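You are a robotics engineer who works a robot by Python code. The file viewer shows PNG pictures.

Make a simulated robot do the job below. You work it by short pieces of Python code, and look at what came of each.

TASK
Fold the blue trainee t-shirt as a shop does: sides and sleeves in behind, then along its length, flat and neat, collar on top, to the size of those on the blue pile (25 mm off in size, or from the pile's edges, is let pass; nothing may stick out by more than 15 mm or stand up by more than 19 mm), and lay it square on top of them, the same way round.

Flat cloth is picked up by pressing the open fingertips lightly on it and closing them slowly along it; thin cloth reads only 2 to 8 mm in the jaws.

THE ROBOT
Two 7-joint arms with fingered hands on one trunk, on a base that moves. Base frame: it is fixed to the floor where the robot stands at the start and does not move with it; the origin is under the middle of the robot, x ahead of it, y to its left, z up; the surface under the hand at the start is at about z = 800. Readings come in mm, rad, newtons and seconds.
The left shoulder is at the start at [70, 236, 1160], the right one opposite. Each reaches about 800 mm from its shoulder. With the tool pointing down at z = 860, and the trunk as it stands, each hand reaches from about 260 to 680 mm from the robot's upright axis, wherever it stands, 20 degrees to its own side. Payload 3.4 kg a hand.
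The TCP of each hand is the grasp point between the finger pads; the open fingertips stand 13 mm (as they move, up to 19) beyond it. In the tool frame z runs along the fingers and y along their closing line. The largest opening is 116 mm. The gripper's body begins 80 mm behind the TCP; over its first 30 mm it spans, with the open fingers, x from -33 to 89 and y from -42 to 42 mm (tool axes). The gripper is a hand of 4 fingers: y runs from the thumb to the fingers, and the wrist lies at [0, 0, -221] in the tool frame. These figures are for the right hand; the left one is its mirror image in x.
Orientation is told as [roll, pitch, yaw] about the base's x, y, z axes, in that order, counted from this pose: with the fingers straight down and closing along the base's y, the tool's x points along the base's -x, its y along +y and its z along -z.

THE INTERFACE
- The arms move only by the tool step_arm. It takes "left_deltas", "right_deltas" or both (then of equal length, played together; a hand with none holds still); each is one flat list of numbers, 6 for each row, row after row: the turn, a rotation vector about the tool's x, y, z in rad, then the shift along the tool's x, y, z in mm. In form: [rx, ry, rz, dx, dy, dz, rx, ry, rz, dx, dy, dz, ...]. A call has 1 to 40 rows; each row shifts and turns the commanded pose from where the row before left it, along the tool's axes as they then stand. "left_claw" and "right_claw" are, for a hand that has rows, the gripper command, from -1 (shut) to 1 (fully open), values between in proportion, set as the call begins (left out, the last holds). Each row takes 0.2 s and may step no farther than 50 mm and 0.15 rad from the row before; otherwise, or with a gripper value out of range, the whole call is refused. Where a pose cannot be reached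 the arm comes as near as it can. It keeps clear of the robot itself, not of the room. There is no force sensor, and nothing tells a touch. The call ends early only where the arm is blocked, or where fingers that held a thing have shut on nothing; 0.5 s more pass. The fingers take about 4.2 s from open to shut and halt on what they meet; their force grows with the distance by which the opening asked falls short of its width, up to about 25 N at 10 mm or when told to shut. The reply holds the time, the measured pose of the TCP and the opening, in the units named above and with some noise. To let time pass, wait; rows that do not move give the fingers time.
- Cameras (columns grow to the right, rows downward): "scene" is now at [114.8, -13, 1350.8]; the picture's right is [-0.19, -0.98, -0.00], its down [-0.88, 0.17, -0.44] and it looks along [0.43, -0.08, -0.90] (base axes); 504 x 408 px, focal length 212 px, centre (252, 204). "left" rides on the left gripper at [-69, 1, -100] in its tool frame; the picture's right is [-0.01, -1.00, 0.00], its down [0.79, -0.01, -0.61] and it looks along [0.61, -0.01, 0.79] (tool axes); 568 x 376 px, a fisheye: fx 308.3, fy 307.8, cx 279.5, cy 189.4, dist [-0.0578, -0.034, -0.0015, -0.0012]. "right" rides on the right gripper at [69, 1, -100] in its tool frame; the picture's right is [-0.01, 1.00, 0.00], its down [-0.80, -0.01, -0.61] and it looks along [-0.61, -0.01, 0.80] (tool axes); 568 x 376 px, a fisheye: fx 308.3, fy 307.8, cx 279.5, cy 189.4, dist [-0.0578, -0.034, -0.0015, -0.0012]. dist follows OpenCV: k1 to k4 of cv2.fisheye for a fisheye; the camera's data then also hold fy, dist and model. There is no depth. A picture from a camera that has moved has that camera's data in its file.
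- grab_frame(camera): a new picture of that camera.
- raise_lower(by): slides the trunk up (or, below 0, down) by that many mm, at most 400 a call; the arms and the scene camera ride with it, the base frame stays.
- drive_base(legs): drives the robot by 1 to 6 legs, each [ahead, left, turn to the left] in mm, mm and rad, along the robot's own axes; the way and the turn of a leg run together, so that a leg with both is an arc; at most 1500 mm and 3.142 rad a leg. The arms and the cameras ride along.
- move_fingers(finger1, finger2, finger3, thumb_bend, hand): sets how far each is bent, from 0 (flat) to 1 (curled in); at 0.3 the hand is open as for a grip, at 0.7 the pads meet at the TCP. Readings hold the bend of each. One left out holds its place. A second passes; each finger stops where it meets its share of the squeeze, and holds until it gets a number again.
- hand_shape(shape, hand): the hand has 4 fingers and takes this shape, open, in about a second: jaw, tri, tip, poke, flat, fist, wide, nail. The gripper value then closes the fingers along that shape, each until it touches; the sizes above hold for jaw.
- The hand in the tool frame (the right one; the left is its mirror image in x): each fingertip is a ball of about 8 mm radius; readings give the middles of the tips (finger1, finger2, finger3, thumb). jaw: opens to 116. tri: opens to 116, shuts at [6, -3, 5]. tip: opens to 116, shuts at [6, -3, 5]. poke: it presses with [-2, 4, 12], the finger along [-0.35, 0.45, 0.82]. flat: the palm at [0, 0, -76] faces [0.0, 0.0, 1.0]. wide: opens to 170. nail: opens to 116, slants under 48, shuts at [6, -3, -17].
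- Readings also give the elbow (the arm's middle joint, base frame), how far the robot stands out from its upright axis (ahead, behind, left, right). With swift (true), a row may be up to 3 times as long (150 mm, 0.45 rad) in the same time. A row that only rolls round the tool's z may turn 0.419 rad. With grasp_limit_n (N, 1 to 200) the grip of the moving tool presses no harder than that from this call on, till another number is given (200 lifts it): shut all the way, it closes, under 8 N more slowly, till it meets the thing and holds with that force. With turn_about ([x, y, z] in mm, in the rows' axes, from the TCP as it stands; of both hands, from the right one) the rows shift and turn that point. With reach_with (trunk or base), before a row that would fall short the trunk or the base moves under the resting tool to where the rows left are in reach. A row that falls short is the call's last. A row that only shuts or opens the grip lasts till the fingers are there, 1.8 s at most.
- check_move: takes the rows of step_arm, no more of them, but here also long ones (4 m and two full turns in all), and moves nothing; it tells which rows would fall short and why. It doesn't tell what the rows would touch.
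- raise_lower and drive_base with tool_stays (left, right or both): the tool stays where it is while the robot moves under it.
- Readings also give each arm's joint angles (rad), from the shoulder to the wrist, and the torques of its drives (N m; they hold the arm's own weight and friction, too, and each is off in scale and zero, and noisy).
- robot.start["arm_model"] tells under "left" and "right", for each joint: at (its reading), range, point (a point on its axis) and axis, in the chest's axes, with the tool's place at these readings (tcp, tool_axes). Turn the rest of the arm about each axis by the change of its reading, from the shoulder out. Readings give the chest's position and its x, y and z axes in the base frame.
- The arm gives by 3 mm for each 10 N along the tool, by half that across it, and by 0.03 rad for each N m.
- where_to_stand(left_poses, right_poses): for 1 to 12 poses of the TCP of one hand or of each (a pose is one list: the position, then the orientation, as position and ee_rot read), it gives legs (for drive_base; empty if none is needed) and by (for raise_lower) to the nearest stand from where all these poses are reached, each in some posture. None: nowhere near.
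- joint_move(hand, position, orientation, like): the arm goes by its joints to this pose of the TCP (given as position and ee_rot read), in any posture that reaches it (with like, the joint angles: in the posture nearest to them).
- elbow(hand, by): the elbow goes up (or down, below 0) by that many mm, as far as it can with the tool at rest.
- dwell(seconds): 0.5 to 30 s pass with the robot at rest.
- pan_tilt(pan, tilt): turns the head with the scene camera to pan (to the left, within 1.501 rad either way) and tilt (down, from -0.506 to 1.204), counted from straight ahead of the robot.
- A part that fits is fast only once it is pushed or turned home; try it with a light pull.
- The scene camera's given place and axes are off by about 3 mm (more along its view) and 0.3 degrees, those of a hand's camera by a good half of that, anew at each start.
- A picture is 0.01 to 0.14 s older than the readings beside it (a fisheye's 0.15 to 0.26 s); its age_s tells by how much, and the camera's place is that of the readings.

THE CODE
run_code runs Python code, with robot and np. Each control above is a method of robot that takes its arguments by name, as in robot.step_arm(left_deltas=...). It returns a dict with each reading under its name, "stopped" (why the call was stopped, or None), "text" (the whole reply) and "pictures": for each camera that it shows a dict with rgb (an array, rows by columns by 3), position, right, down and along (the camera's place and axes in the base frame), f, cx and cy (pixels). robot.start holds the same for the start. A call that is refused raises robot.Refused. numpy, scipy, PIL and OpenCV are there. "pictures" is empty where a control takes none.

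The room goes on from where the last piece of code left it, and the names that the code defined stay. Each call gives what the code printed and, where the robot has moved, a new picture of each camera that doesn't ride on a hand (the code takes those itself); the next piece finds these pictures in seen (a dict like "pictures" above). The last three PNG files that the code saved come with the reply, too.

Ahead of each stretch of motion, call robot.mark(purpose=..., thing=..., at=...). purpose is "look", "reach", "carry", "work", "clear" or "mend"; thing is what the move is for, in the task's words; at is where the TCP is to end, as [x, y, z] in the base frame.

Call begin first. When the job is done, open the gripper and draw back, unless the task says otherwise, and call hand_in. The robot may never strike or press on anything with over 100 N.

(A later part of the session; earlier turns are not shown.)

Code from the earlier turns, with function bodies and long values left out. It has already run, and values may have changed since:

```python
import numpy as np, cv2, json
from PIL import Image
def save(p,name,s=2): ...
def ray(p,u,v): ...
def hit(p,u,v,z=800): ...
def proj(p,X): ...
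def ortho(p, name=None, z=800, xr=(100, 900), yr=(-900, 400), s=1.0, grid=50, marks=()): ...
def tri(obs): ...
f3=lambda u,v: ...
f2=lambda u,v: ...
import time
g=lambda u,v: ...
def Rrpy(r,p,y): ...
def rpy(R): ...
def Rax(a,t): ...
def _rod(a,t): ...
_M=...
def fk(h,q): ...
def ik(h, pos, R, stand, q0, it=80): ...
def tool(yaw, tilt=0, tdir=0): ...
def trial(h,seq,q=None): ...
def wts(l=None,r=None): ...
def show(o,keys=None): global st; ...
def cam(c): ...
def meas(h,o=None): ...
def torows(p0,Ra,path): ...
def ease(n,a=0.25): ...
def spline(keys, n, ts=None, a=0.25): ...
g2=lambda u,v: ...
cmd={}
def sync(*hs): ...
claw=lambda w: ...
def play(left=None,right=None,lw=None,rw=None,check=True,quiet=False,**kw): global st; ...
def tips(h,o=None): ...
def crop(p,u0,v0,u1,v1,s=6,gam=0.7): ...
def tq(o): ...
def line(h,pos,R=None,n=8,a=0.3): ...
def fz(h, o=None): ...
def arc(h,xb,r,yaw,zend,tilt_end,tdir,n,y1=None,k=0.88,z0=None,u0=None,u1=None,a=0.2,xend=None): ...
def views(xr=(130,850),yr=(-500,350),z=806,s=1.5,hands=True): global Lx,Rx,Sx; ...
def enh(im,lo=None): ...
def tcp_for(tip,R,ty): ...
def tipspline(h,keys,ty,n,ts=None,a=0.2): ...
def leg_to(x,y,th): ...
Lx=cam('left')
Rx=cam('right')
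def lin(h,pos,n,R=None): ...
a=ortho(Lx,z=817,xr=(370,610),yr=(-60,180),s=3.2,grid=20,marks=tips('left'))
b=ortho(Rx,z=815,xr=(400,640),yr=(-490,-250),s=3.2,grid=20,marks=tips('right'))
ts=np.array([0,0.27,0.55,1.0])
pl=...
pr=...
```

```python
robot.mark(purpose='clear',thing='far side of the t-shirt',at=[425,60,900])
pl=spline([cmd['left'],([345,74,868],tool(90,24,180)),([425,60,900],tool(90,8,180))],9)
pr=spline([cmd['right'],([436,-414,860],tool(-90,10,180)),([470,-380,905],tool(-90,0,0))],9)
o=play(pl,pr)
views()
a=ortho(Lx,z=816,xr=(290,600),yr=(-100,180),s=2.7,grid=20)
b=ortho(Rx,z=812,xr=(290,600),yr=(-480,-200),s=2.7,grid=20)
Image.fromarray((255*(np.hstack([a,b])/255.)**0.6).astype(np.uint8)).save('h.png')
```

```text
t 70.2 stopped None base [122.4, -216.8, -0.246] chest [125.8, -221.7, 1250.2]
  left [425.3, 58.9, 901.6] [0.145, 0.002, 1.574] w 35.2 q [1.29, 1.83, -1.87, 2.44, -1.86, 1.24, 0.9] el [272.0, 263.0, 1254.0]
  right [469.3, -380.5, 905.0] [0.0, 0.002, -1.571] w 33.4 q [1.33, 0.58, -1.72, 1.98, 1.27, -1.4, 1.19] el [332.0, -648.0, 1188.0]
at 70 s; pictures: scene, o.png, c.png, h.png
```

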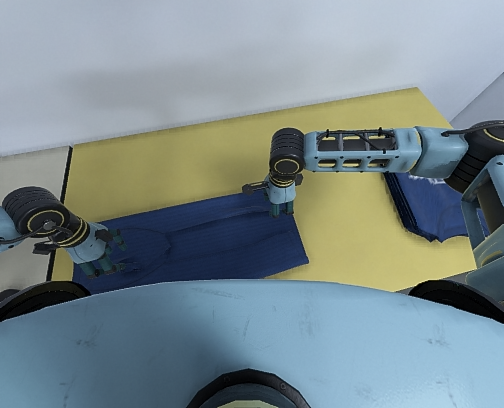

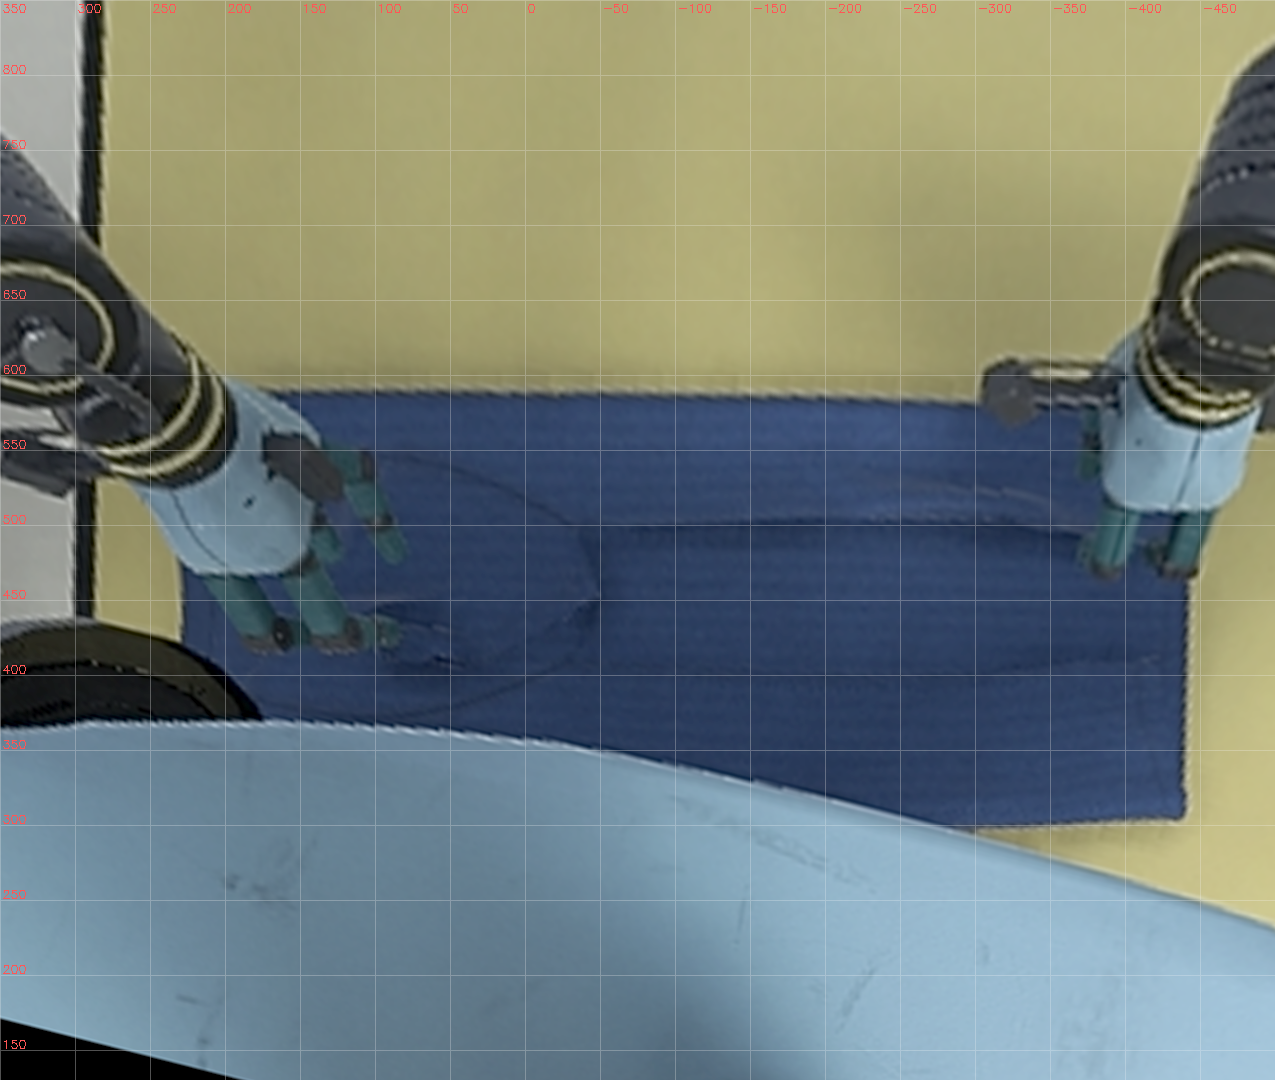

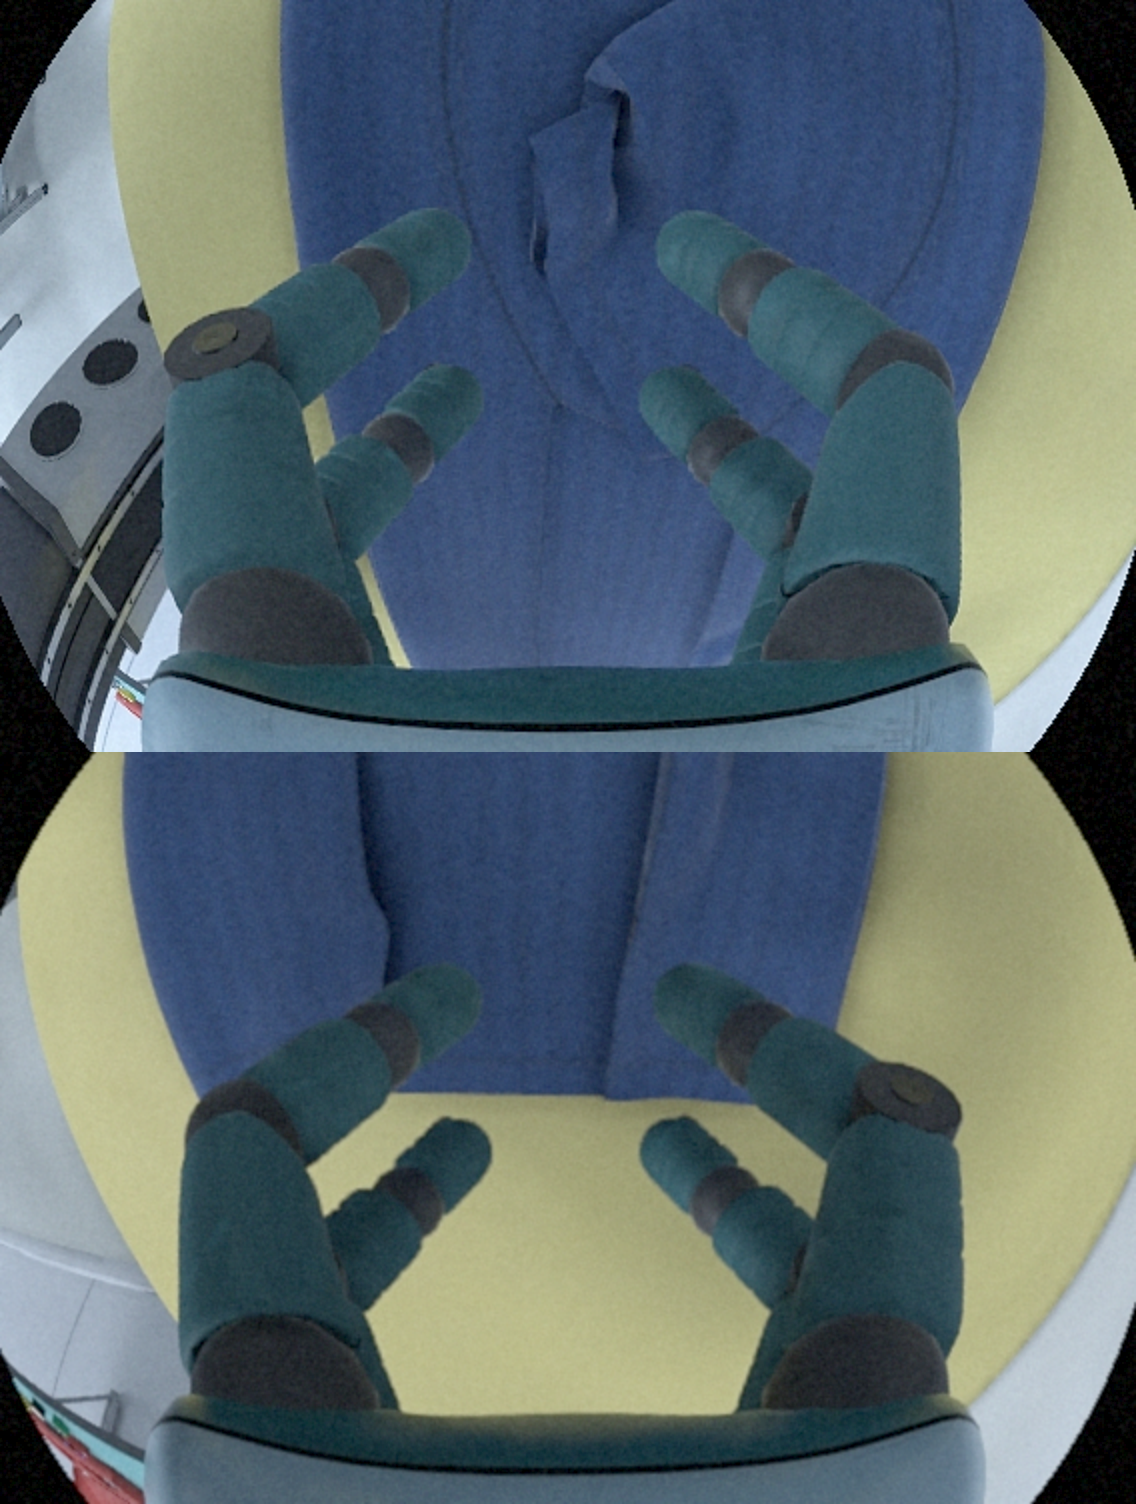

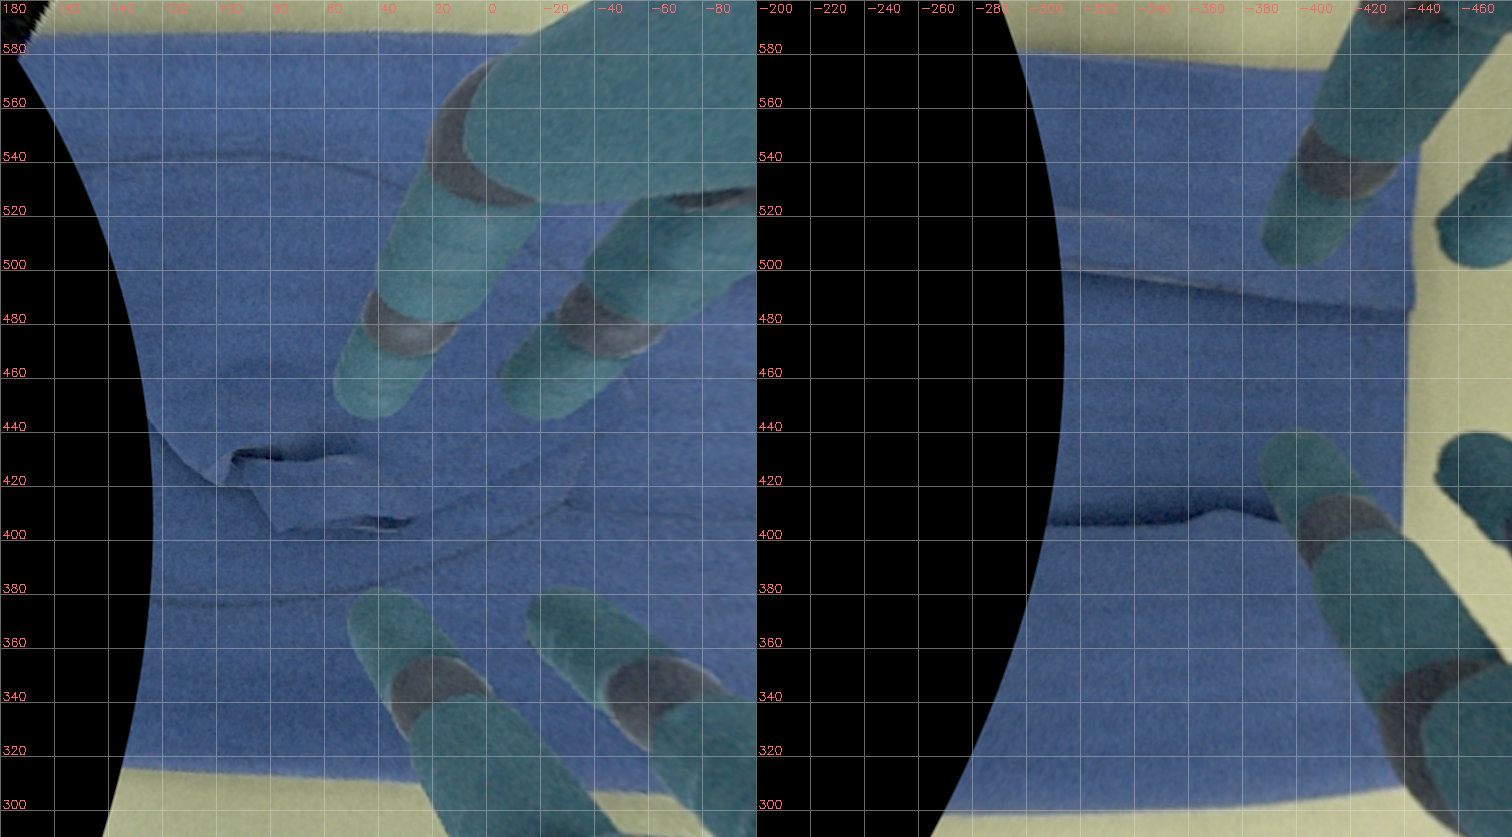

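```python
L5=Lx
Image.fromarray(crop(Lx,230,0,380,170,7,0.6)).save('c.png')
Image.fromarray(crop(Rx,240,0,460,200,5,0.6)).save('d.png')
print(hit(Lx,*f2(531,139),817).round(),hit(Lx,*f2(612,108),817).round(),hit(Lx,*f2(617,215),817).round(),hit(Lx,*f2(544,270),817).round())
```

```text
[404.  77. 817.] [429.  89. 817.] [432.  53. 817.] [408.  30. 817.]
at 70 s; pictures: c.png, d.png
```

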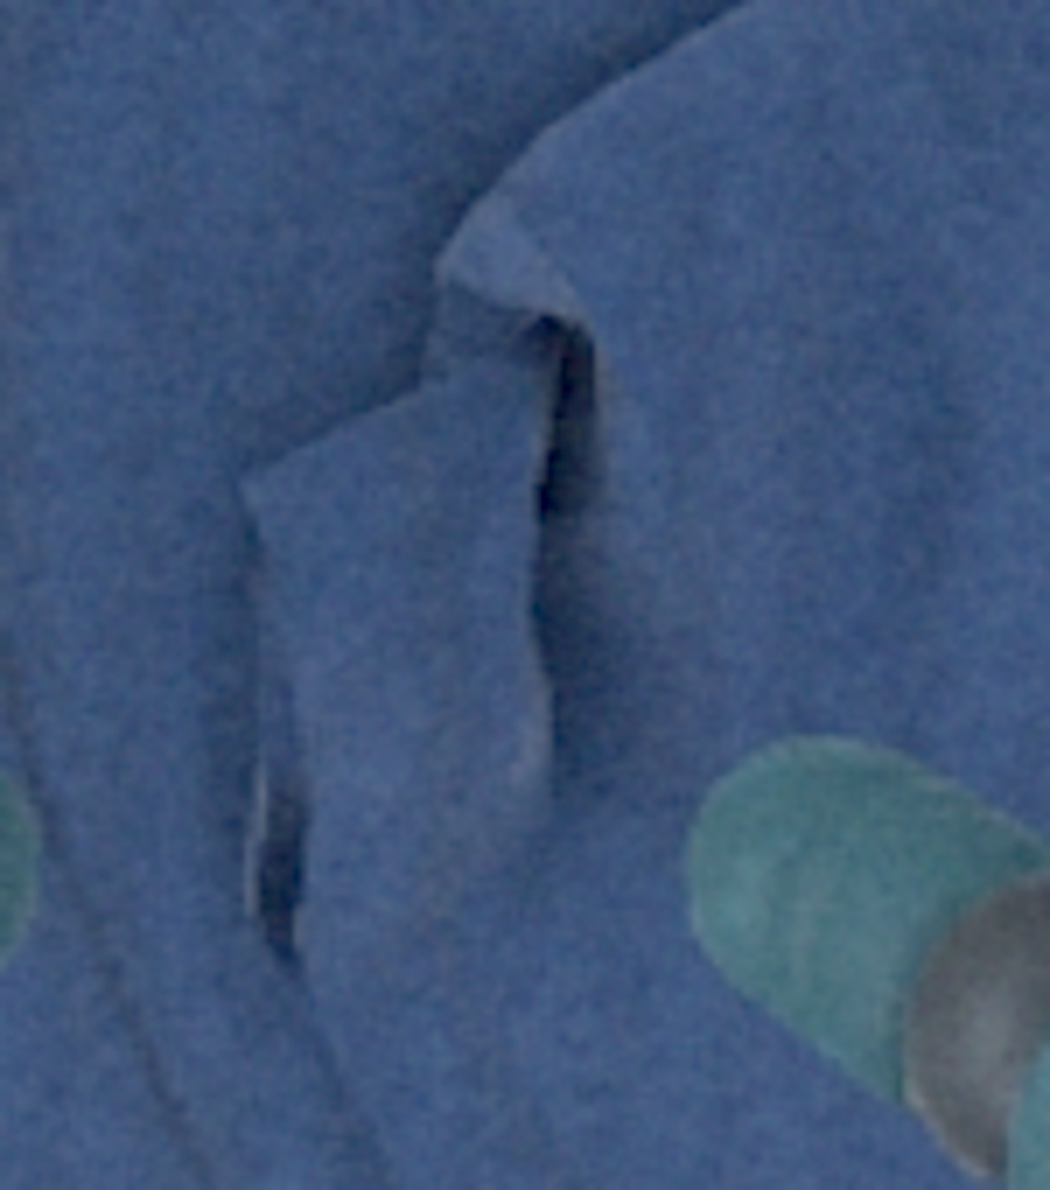

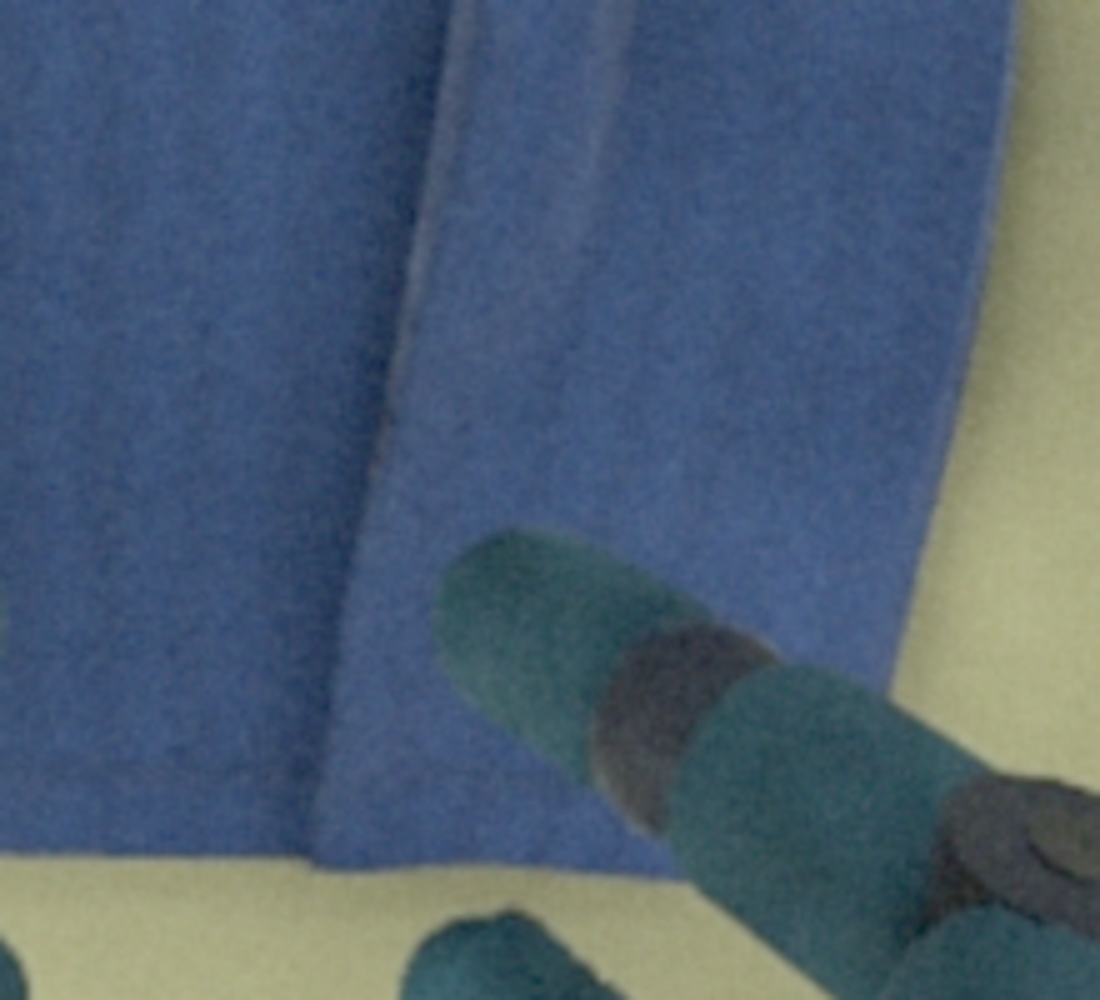

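```python
robot.mark(purpose='work',thing='draw the pleat out of the far sleeve tip',at=[365,64,835])
sync('left')
p1=tipspline('left',[([419,64,840],tool(90,18,180)),([416,64,820],tool(90,20,180))],-25.5,7,a=0.35)
cmdsave=cmd['left']; cmd['left']=p1[-1]
p2=tipspline('left',[([388,65,819.5],tool(90,22,180))],-25.5,6,a=0.3)
cmd['left']=p2[-1]
p3=tipspline('left',[([388,65,840],tool(90,22,180)),([420,40,890],tool(90,14,180))],-25.5,7,a=0.3)
cmd['left']=cmdsave
o=play(p1+p2+p3)
views()
a=ortho(Lx,z=815,xr=(290,600),yr=(-100,180),s=3,grid=20)
Image.fromarray((255*(a/255.)**0.6).astype(np.uint8)).save('h.png')
```

```text
t 74.7 stopped None base [122.4, -216.8, -0.246] chest [125.7, -221.8, 1250.7]
  left [396.2, 39.5, 900.9] [0.244, -0.003, 1.569] w 35.2 q [1.32, 1.77, -1.94, 2.48, -1.83, 1.3, 0.97] el [287.0, 262.0, 1248.0]
  right [469.2, -380.7, 905.3] [0.0, 0.002, -1.569] w 33.4 q [1.35, 0.57, -1.74, 1.98, 1.28, -1.38, 1.2] el [333.0, -648.0, 1192.0]
at 75 s; pictures: scene, o.png, c.png, h.png
```

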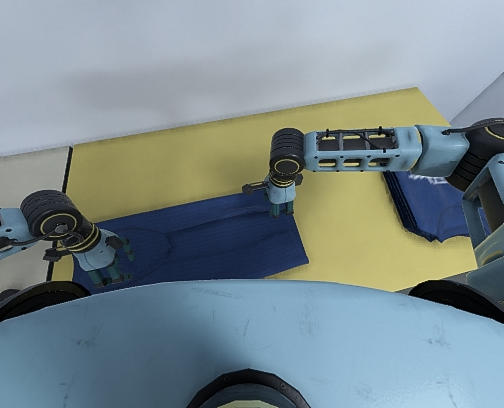

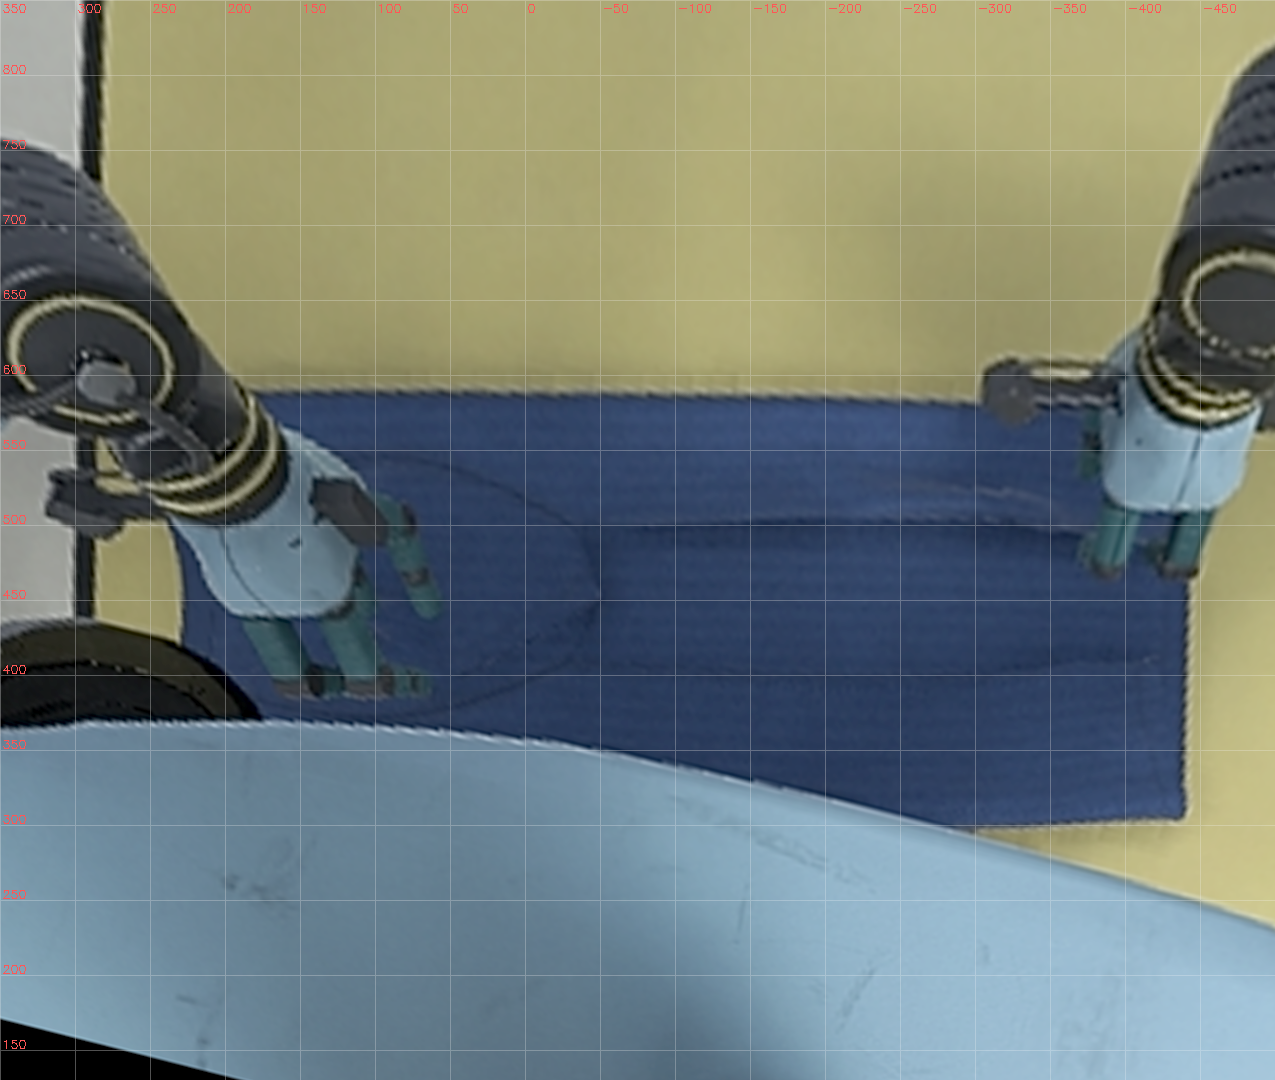

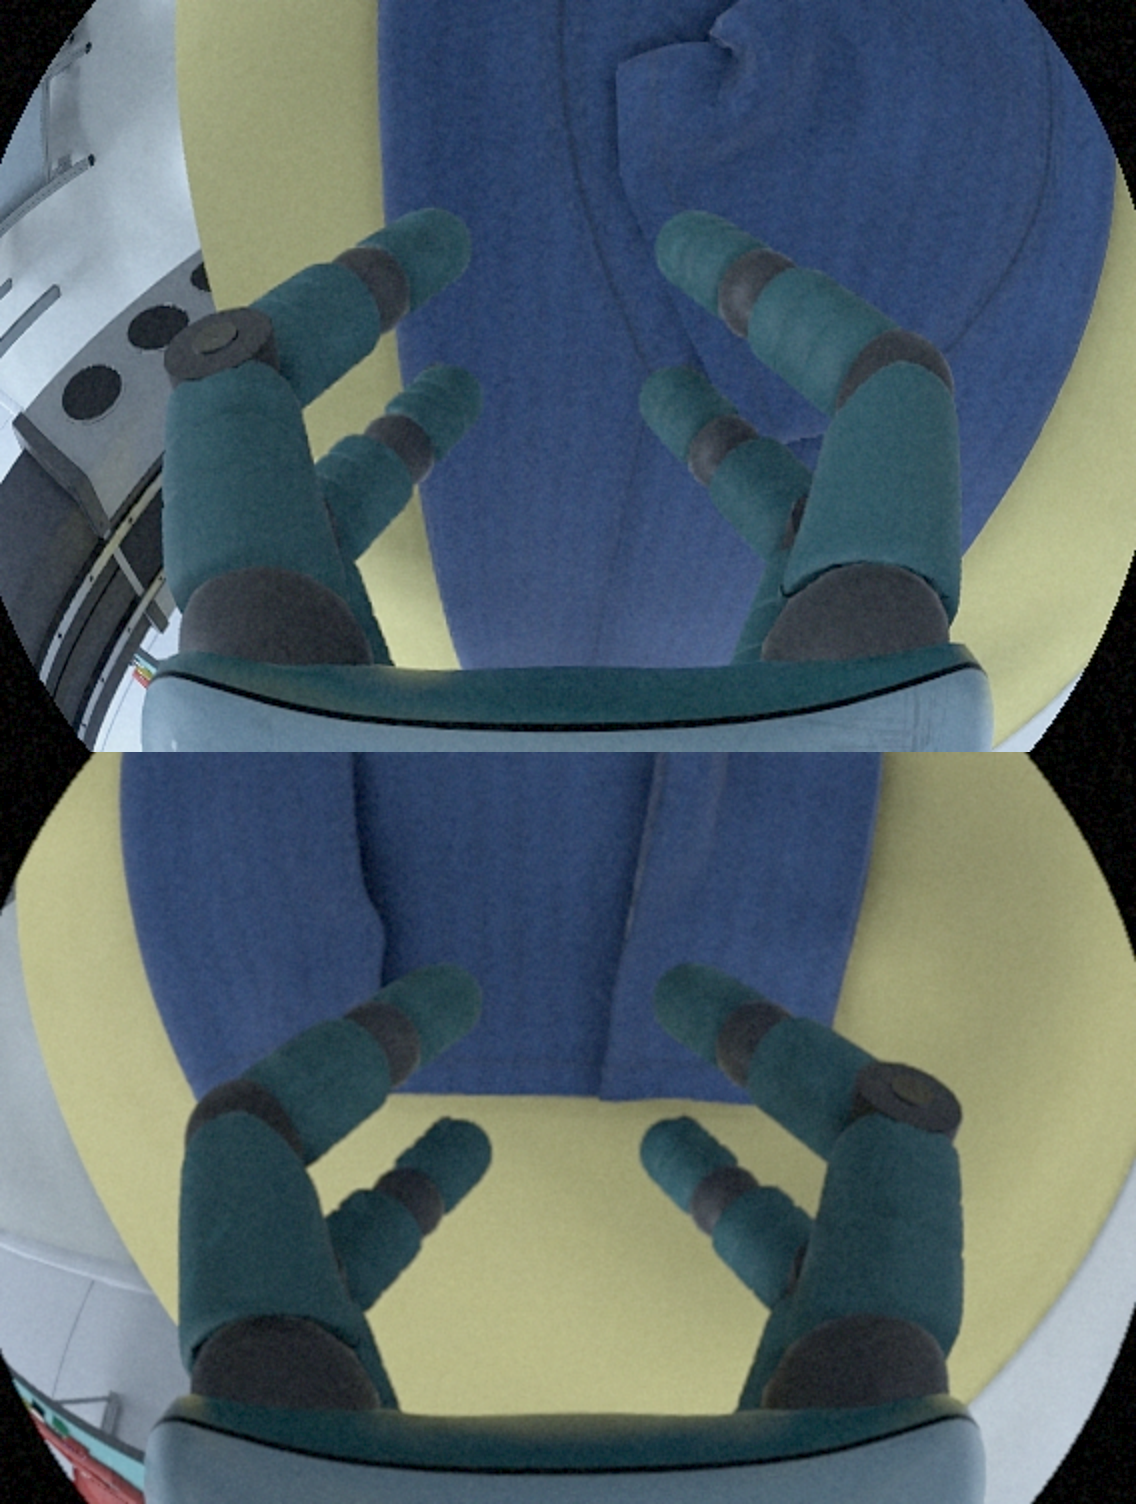

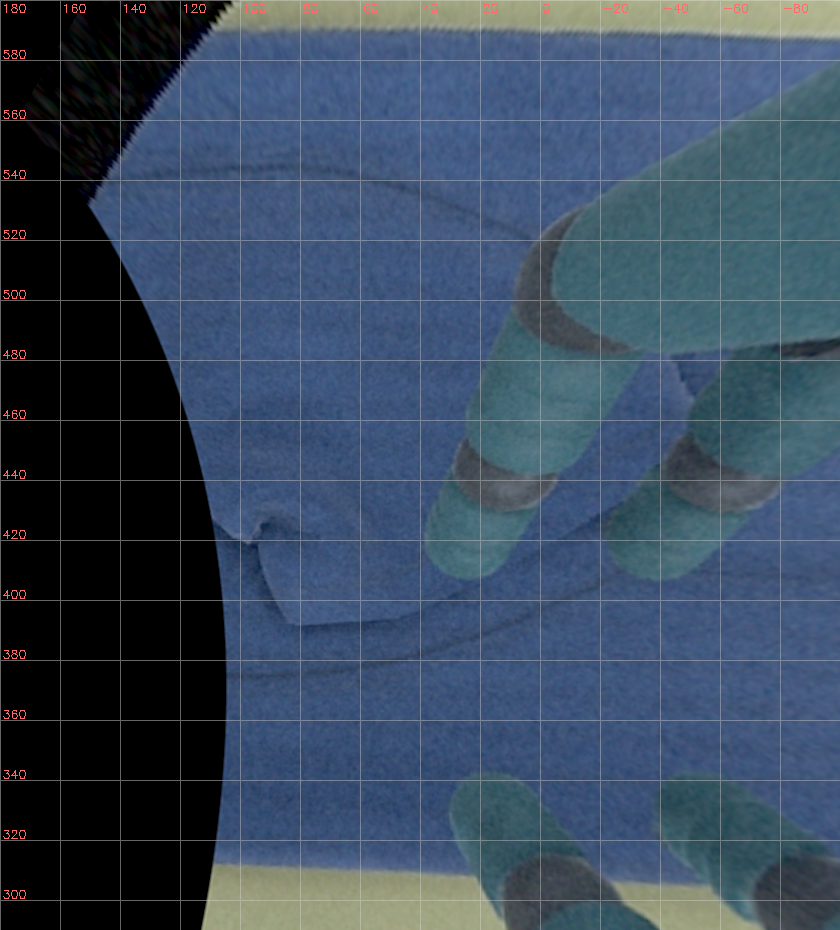

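```python
C=(55,-310,0.50,1250); D=(60,60,0.50,1250); E=(-100,-830,-0.16,1280)
seqL=[([396,40,900],tool(90,14,180),C),([370,-200,900],tool(135),C),([343,-415,860],tool(180),C),([343,-415,820],tool(180),C),([347,-270,980],tool(180),C),([350,-114,1090],tool(180),C),([350,-114,1090],tool(180),D),([353,40,980],tool(180,15,-90),D),([355,170,850],tool(180,25,-90),D),([355,260,840],tool(180,10,90),D),([355,190,820],tool(180),D),([355,50,1050],tool(180),D),([355,-60,1230],tool(180),D)]
seqR=[([469,-381,905],tool(-90),C),([534,-420,860],tool(0),C),([534,-420,820],tool(0),C),([539,-270,980],tool(0),C),([543,-114,1090],tool(0),C),([543,-114,1090],tool(0),D),([546,40,980],tool(0,15,-90),D),([548,170,850],tool(0,25,-90),D),([548,260,840],tool(0,10,90),D),([548,190,820],tool(0),D),([548,50,1050],tool(0),D),([548,-60,1230],tool(0),D)]
q=trial('left',seqL); q=trial('right',seqR)
print(wts([[343,-415,820,0,0,3.14]],[[534,-420,820,0,0,0]]))
```

```text
left [396  40 900] (55, -310, 0.5, 1250) err 0.0 [ 1.44  0.48 -1.81  1.4  -1.53  1.48  0.42] elbow [ 177.  138. 1211.]
left [ 370 -200  900] (55, -310, 0.5, 1250) err 0.0 [ 1.36  0.14 -1.79  1.78 -1.83  1.38  1.98] elbow [ 235.   65. 1186.]
left [ 343 -415  860] (55, -310, 0.5, 1250) err 75.5 [ 0.67 -0.37 -1.57  1.23 -2.47  1.68  2.74] elbow [ 199. -111. 1058.]
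left [ 343 -415  820] (55, -310, 0.5, 1250) err 78.7 [ 0.58 -0.37 -1.59  1.12 -2.55  1.6   2.68] elbow [ 184. -119. 1046.]
left [ 347 -270  980] (55, -310, 0.5, 1250) err 0.0 [ 1.14 -0.05 -1.45  1.83 -1.95  1.81  2.88] elbow [ 244.   10. 1141.]
left [ 350 -114 1090] (55, -310, 0.5, 1250) err 0.0 [ 2.26  0.38 -2.02  2.04 -1.03  1.19  2.47] elbow [ 152.   96. 1410.]
left [ 350 -114 1090] (60, 60, 0.5, 1250) err 180.4 [ 2.15 -0.37 -1.58  1.21 -1.02  1.37  2.93] elbow [ 250.  285. 1383.]
left [353  40 980] (60, 60, 0.5, 1250) err 0.0 [ 2.19 -0.3  -2.09  1.82 -0.83  0.6   2.67] elbow [ 249.  310. 1386.]
left [355 170 850] (60, 60, 0.5, 1250) err 0.0 [ 0.83  0.45 -1.43  1.82 -1.95  1.22  2.34] elbow [ 135.  473. 1079.]
left [355 260 840] (60, 60, 0.5, 1250) err 0.0 [ 0.98  0.35 -1.61  1.81 -2.26  1.63  2.57] elbow [ 173.  462. 1101.]
left [355 190 820] (60, 60, 0.5, 1250) err 0.0 [ 0.82  0.25 -1.52  1.74 -2.31  1.55  2.54] elbow [ 167.  429. 1066.]
left [ 355   50 1050] (60, 60, 0.5, 1250) err 0.0 [ 2.34 -0.33 -1.92  1.7  -0.78  1.    2.72] elbow [ 228.  286. 1417.]
left [ 355  -60 1230] (60, 60, 0.5, 1250) err 90.5 [ 2.56 -0.37 -1.57  1.05 -0.58  1.54  2.66] elbow [ 188.  251. 1455.]
right [ 469 -381  905] (55, -310, 0.5, 1250) err 0.0 [ 1.11  1.32 -1.56  2.3   1.19 -1.33  1.53] elbow [ 431. -672. 1209.]
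right [ 534 -420  860] (55, -310, 0.5, 1250) err 0.0 [ 0.97  1.34 -1.48  2.03  1.21 -1.2  -0.31] elbow [ 423. -678. 1201.]
right [ 534 -420  820] (55, -310, 0.5, 1250) err 0.0 [ 0.82  1.27 -1.42  1.94  1.14 -1.14 -0.32] elbow [ 425. -669. 1180.]
right [ 539 -270  980] (55, -310, 0.5, 1250) err 0.0 [ 1.55  0.9  -1.71  1.92  1.51 -1.44 -0.05] elbow [ 494. -568. 1244.]
right [ 543 -114 1090] (55, -310, 0.5, 1250) err 0.0 [ 1.86  0.31 -1.8   1.33  1.87 -1.51 -0.1 ] elbow [ 487. -413. 1321.]
right [ 543 -114 1090] (60, 60, 0.5, 1250) err 0.0 [ 0.61  1.8  -0.49  2.21  1.8  -1.57 -0.56] elbow [ 359. -357. 1305.]
right [546  40 980] (60, 60, 0.5, 1250) err 0.0 [ 1.72  0.88 -1.92  1.91  1.57 -1.58 -0.06] elbow [ 500. -194. 1269.]
right [548 170 850] (60, 60, 0.5, 1250) err 0.0 [ 1.33  0.16 -1.9   1.03  1.49 -1.57 -0.14] elbow [ 477.   -4. 1178.]
right [548 260 840] (60, 60, 0.5, 1250) err 0.0 [ 1.13  0.37 -1.53  1.27  1.24 -1.16 -0.14] elbow [ 482.  -65. 1138.]
right [548 190 820] (60, 60, 0.5, 1250) err 0.0 [ 1.1   0.47 -1.56  1.36  1.19 -1.29 -0.13] elbow [ 485.  -93. 1135.]
right [ 548   50 1050] (60, 60, 0.5, 1250) err 0.0 [ 1.82  1.09 -1.79  2.03  1.68 -1.52 -0.14] elbow [ 477. -246. 1283.]
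right [ 548  -60 1230] (60, 60, 0.5, 1250) err 0.0 [ 2.63  1.27 -2.11  1.94  2.03 -1.92 -0.4 ] elbow [ 414. -308. 1336.]
([], 0.0)
at 75 s; pictures: scene
```

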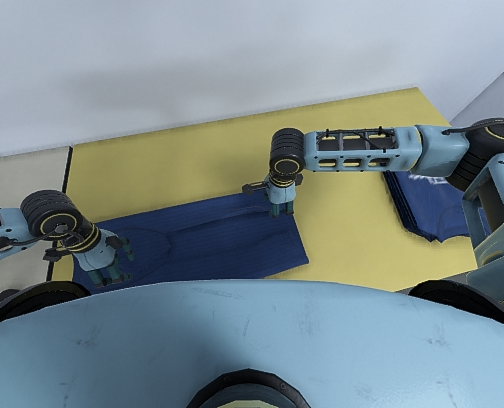

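```python
def margin(h,seq,stand,q0):
    q=np.array(q0,float); m=9
    for pos,R in seq:
        q,e,el=ik(h,pos,R,stand,q,it=35); rg=_M[h]['rg'].copy(); rg[3,0]=0.35
        m=min(m,np.minimum(q-rg[:,0],rg[:,1]-q).min()-e/50)
    return m
qL=[1.0,0.1,-1.5,1.7,-2.0,1.5,2.5]; qR=[1.2,0.6,-1.6,1.5,1.3,-1.3,-0.1]
CL=[([343,-415,820],tool(180)),([347,-290,990],tool(180))]; CR=[([534,-420,820],tool(0)),([539,-290,990],tool(0))]
DL=[([353,60,990],tool(180,10,-90)),([355,175,850],tool(180,25,-90)),([355,190,820],tool(180))]; DR=[([546,60,990],tool(0,10,-90)),([548,175,850],tool(0,25,-90)),([548,190,820],tool(0))]
t0=time.time()
for name,SL,SR,ys in (('C',CL,CR,(-520,-460,-400,-340,-280)),('D',DL,DR,(-40,20,80,140,200))):
    for bx in (40,100):
        for hd in (0,0.2,0.4):
            print(name,bx,hd,[(y,round(margin('left',SL,(bx,y,hd,1250),qL),2),round(margin('right',SR,(bx,y,hd,1250),qR),2)) for y in ys].__repr__().replace('np.float64',''))
print(time.time()-t0)
```

```text
C 40 0 [(-520, (-0.04), (-3.35)), (-460, (0.05), (-1.64)), (-400, (-0.1), (0.13)), (-340, (-0.63), (0.4)), (-280, (-0.92), (0.55))]
C 40 0.2 [(-520, (0.21), (-1.42)), (-460, (0.17), (0.26)), (-400, (0.05), (0.52)), (-340, (-0.04), (0.55)), (-280, (-0.25), (0.55))]
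C 40 0.4 [(-520, (0.4), (0.38)), (-460, (0.27), (0.54)), (-400, (0.16), (0.55)), (-340, (0.07), (0.54)), (-280, (-2.19), (0.53))]
C 100 0 [(-520, (-1.78), (-3.47)), (-460, (-1.3), (-0.37)), (-400, (-0.65), (0.27)), (-340, (-1.56), (0.5)), (-280, (-1.92), (0.56))]
C 100 0.2 [(-520, (-0.36), (0.06)), (-460, (-0.06), (0.35)), (-400, (-0.35), (0.55)), (-340, (-0.87), (0.55)), (-280, (-1.13), (0.55))]
C 100 0.4 [(-520, (0.16), (0.44)), (-460, (0.15), (0.55)), (-400, (0.03), (0.55)), (-340, (-0.19), (0.53)), (-280, (-0.98), (0.41))]
D 40 0 [(-40, (0.1), (-5.61)), (20, (0.03), (-4.11)), (80, (-0.21), (-3.89)), (140, (-0.26), (-1.8)), (200, (-0.08), (0.11))]
D 40 0.2 [(-40, (0.17), (-3.5)), (20, (0.1), (-1.97)), (80, (0.07), (-2.27)), (140, (0.07), (0.26)), (200, (0.07), (0.45))]
D 40 0.4 [(-40, (0.26), (-0.89)), (20, (0.19), (-1.41)), (80, (0.16), (0.39)), (140, (0.11), (0.45)), (200, (-0.89), (0.42))]
D 100 0 [(-40, (-0.8), (-5.43)), (20, (-0.63), (-4.24)), (80, (-1.0), (-2.33)), (140, (-1.03), (0.04)), (200, (-0.78), (0.3))]
D 100 0.2 [(-40, (0.06), (-3.37)), (20, (-0.13), (-3.34)), (80, (-0.39), (0.11)), (140, (-0.41), (0.38)), (200, (-0.18), (0.44))]
D 100 0.4 [(-40, (0.15), (-2.63)), (20, (0.07), (0.18)), (80, (0.04), (0.43)), (140, (0.04), (0.37)), (200, (-0.89), (0.28))]
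2.256467580795288
at 75 s; pictures: none, as the robot has not moved
```

```python
CL=[([343,-415,820],tool(180)),([345,-350,910],tool(180)),([347,-280,1010],tool(180))]; CR=[([534,-420,820],tool(0)),([539,-280,1010],tool(0))]
DL=[([353,100,1010],tool(180,0,-90)),([355,175,850],tool(180,22,-90)),([355,190,820],tool(180))]; DR=[([546,100,1010],tool(0,0,-90)),([548,175,850],tool(0,22,-90)),([548,190,820],tool(0))]
for cz in (1250,):
  for bx in (0,30,60):
    for hd in (0.3,0.4,0.5,0.6):
        c=[(y,round(float(min(margin('left',CL,(bx,y,hd,cz),qL),margin('right',CR,(bx,y,hd,cz),qR))),2)) for y in (-460,-420,-380,-340,-300)]
        d=[(y,round(float(min(margin('left',DL,(bx,y,hd,cz),qL),margin('right',DR,(bx,y,hd,cz),qR))),2)) for y in (-40,0,40,80,120)]
        print(cz,bx,hd,c,'|',d)
```

```text
1250 0 0.3 [(-460, 0.28), (-420, 0.22), (-380, 0.16), (-340, 0.11), (-300, -1.03)] | [(-40, -1.52), (0, -1.42), (40, -0.64), (80, -1.62), (120, 0.08)]
1250 0 0.4 [(-460, 0.33), (-420, 0.28), (-380, 0.14), (-340, -0.49), (-300, -2.29)] | [(-40, -1.23), (0, -0.68), (40, -2.1), (80, 0.16), (120, 0.14)]
1250 0 0.5 [(-460, 0.29), (-420, 0.16), (-380, -0.05), (-340, -1.79), (-300, -3.34)] | [(-40, -0.76), (0, -2.65), (40, 0.07), (80, 0.21), (120, 0.08)]
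1250 0 0.6 [(-460, 0.17), (-420, 0.05), (-380, -1.38), (-340, -2.87), (-300, -4.24)] | [(-40, -1.94), (0, -0.16), (40, 0.22), (80, 0.09), (120, -0.73)]
1250 30 0.3 [(-460, 0.24), (-420, 0.15), (-380, 0.08), (-340, 0.03), (-300, -0.34)] | [(-40, -2.49), (0, -1.02), (40, -1.49), (80, 0.03), (120, 0.03)]
1250 30 0.4 [(-460, 0.28), (-420, 0.21), (-380, 0.14), (-340, 0.05), (-300, -1.55)] | [(-40, -1.01), (0, -1.06), (40, -0.16), (80, 0.08), (120, 0.07)]
1250 30 0.5 [(-460, 0.32), (-420, 0.23), (-380, 0.1), (-340, -0.92), (-300, -2.57)] | [(-40, -0.8), (0, -0.24), (40, 0.18), (80, 0.14), (120, 0.11)]
1250 30 0.6 [(-460, 0.25), (-420, 0.13), (-380, -0.39), (-340, -1.98), (-300, -3.44)] | [(-40, -2.95), (0, 0.3), (40, 0.25), (80, 0.14), (120, -0.2)]
1250 60 0.3 [(-460, 0.18), (-420, 0.08), (-380, 0.01), (-340, -0.1), (-300, -0.28)] | [(-40, -2.15), (0, -2.68), (40, -0.68), (80, -0.2), (120, -0.28)]
1250 60 0.4 [(-460, 0.23), (-420, 0.14), (-380, 0.07), (-340, 0.02), (-300, -0.87)] | [(-40, -2.28), (0, -0.97), (40, 0.04), (80, 0.02), (120, 0.02)]
1250 60 0.5 [(-460, 0.27), (-420, 0.2), (-380, 0.13), (-340, -0.13), (-300, -1.84)] | [(-40, -1.1), (0, 0.15), (40, 0.1), (80, 0.07), (120, 0.05)]
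1250 60 0.6 [(-460, 0.31), (-420, 0.2), (-380, 0.07), (-340, -1.12), (-300, -2.65)] | [(-40, 0.04), (0, 0.22), (40, 0.16), (80, 0.13), (120, 0.05)]
at 75 s; pictures: none, as the robot has not moved
```

```python
robot.mark(purpose='reach',thing='hem of the t-shirt',at=[343,-415,820])
show(robot.drive_base(legs=[leg_to(42,-405,0.49)],tool_stays='both'))
sync()
views(hands=False,z=810)
pl=spline([cmd['left'],([365,-200,905],tool(138)),([343,-412,860],tool(180))],20,ts=np.array([0,.5,1.]))
pr=spline([cmd['right'],([534,-417,860],tool(0))],20)
print(robot.check_move(left_deltas=torows(*cmd['left'],pl),right_deltas=torows(*cmd['right'],pr))['text'])
```

```text
t 81.4 stopped None base [44.3, -411.0, 0.473] chest [45.4, -409.6, 1250.3]
  left [400.0, 36.1, 900.6] [0.244, 0.004, 1.566] w 35.2 q [1.41, 0.54, -1.75, 1.14, -1.56, 1.52, 0.13] el [159.0, 47.0, 1206.0]
  right [468.6, -384.9, 905.4] [-0.004, 0.005, -1.576] w 33.4 q [1.32, 0.92, -1.7, 2.07, 1.27, -1.35, 1.67] el [466.0, -684.0, 1200.0]
every row is in reach
left fingertips at the last pose, as now bent (base frame): [[323.0, -436.0, 854.0], [361.0, -436.0, 854.0], [361.0, -386.0, 854.0], [323.0, -385.0, 855.0]]
right fingertips at the last pose, as now bent (base frame): [[514.0, -392.0, 856.0], [552.0, -393.0, 857.0], [552.0, -441.0, 857.0], [514.0, -440.0, 855.0]]
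at 81 s; pictures: scene, o.png
```

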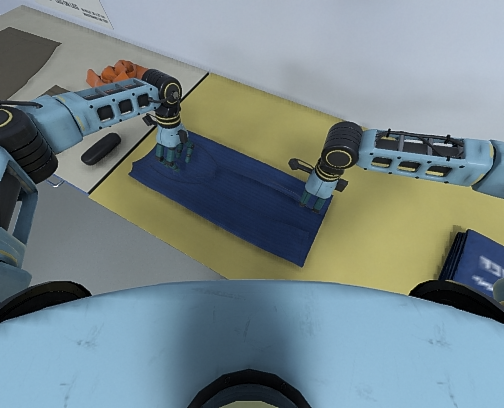

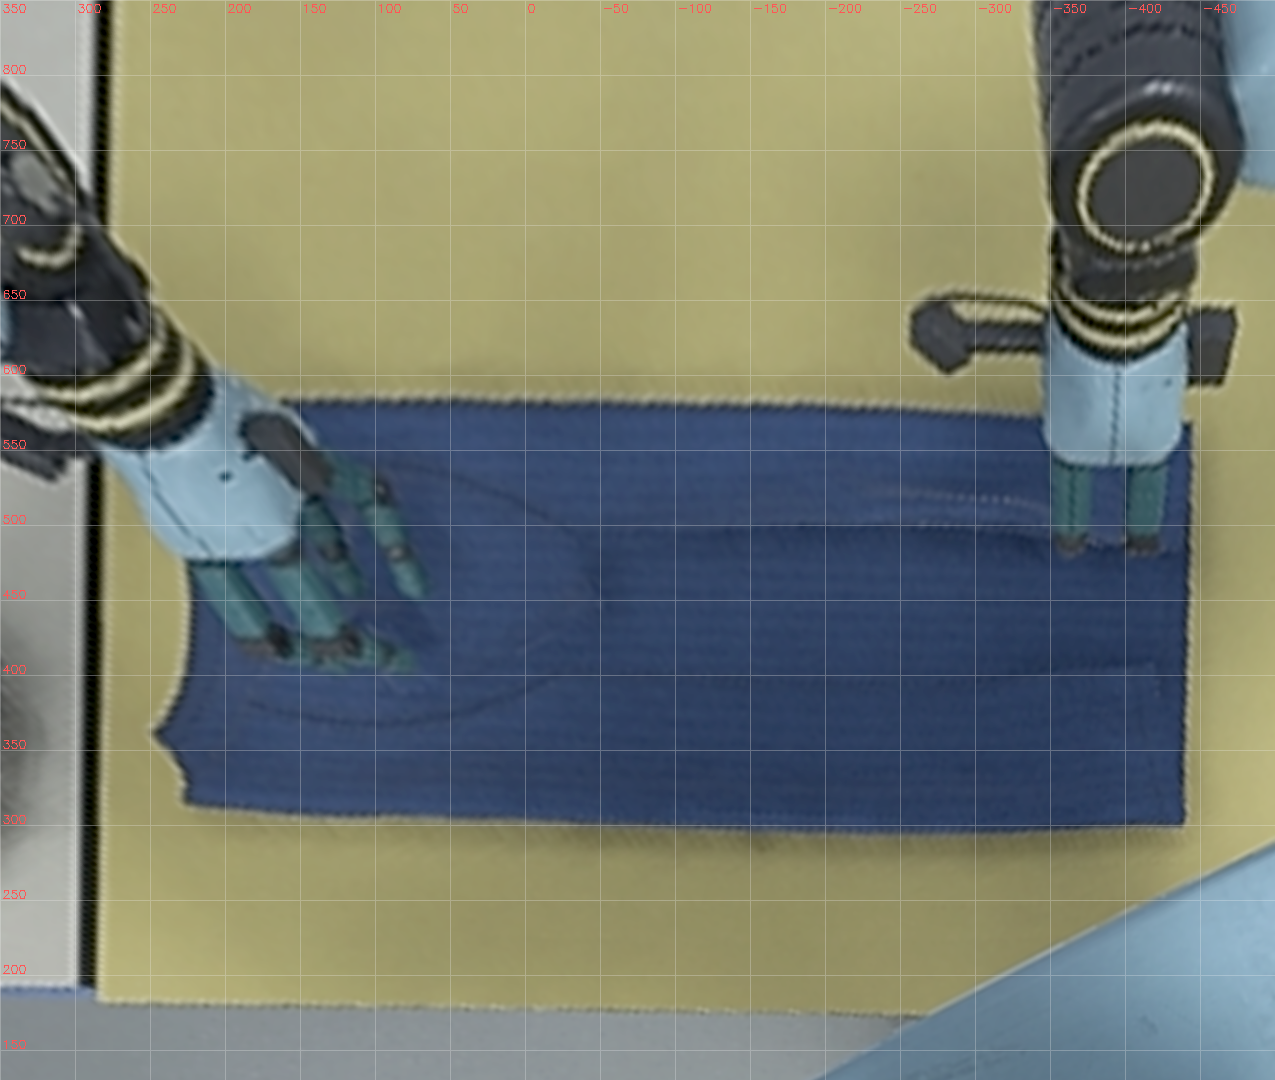

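```python
pl=spline([cmd['left'],([365,-200,905],tool(138)),([341,-405,850],tool(179))],20,ts=np.array([0,.5,1.]))
pr=spline([cmd['right'],([531,-410,850],tool(-1))],20)
o=play(pl,pr,lw=42,rw=42)
Lx=cam('left'); Rx=cam('right')
a=ortho(Lx,z=808,xr=(270,450),yr=(-500,-320),s=4,grid=20,marks=tips('left'))
b=ortho(Rx,z=808,xr=(440,620),yr=(-500,-320),s=4,grid=20,marks=tips('right'))
Image.fromarray((255*(np.hstack([a,b])/255.)**0.6).astype(np.uint8)).save('o.png')
Image.fromarray(np.vstack([crop(Lx,0,0,568,376,2),crop(Rx,0,0,568,376,2)])).save('c.png')
```

```text
t 86.7 stopped None base [44.3, -410.9, 0.473] chest [45.6, -411.3, 1249.8]
  left [340.0, -403.2, 848.8] [-0.003, -0.002, 3.121] w 42.3 q [1.11, -0.15, -1.8, 1.56, -2.03, 1.43, 2.86] el [236.0, -122.0, 1127.0]
  right [530.8, -410.1, 850.1] [0.005, -0.003, -0.016] w 42.8 q [1.34, 0.92, -1.84, 1.81, 1.3, -1.16, -0.1] el [467.0, -682.0, 1199.0]
at 87 s; pictures: scene, o.png, c.png
```

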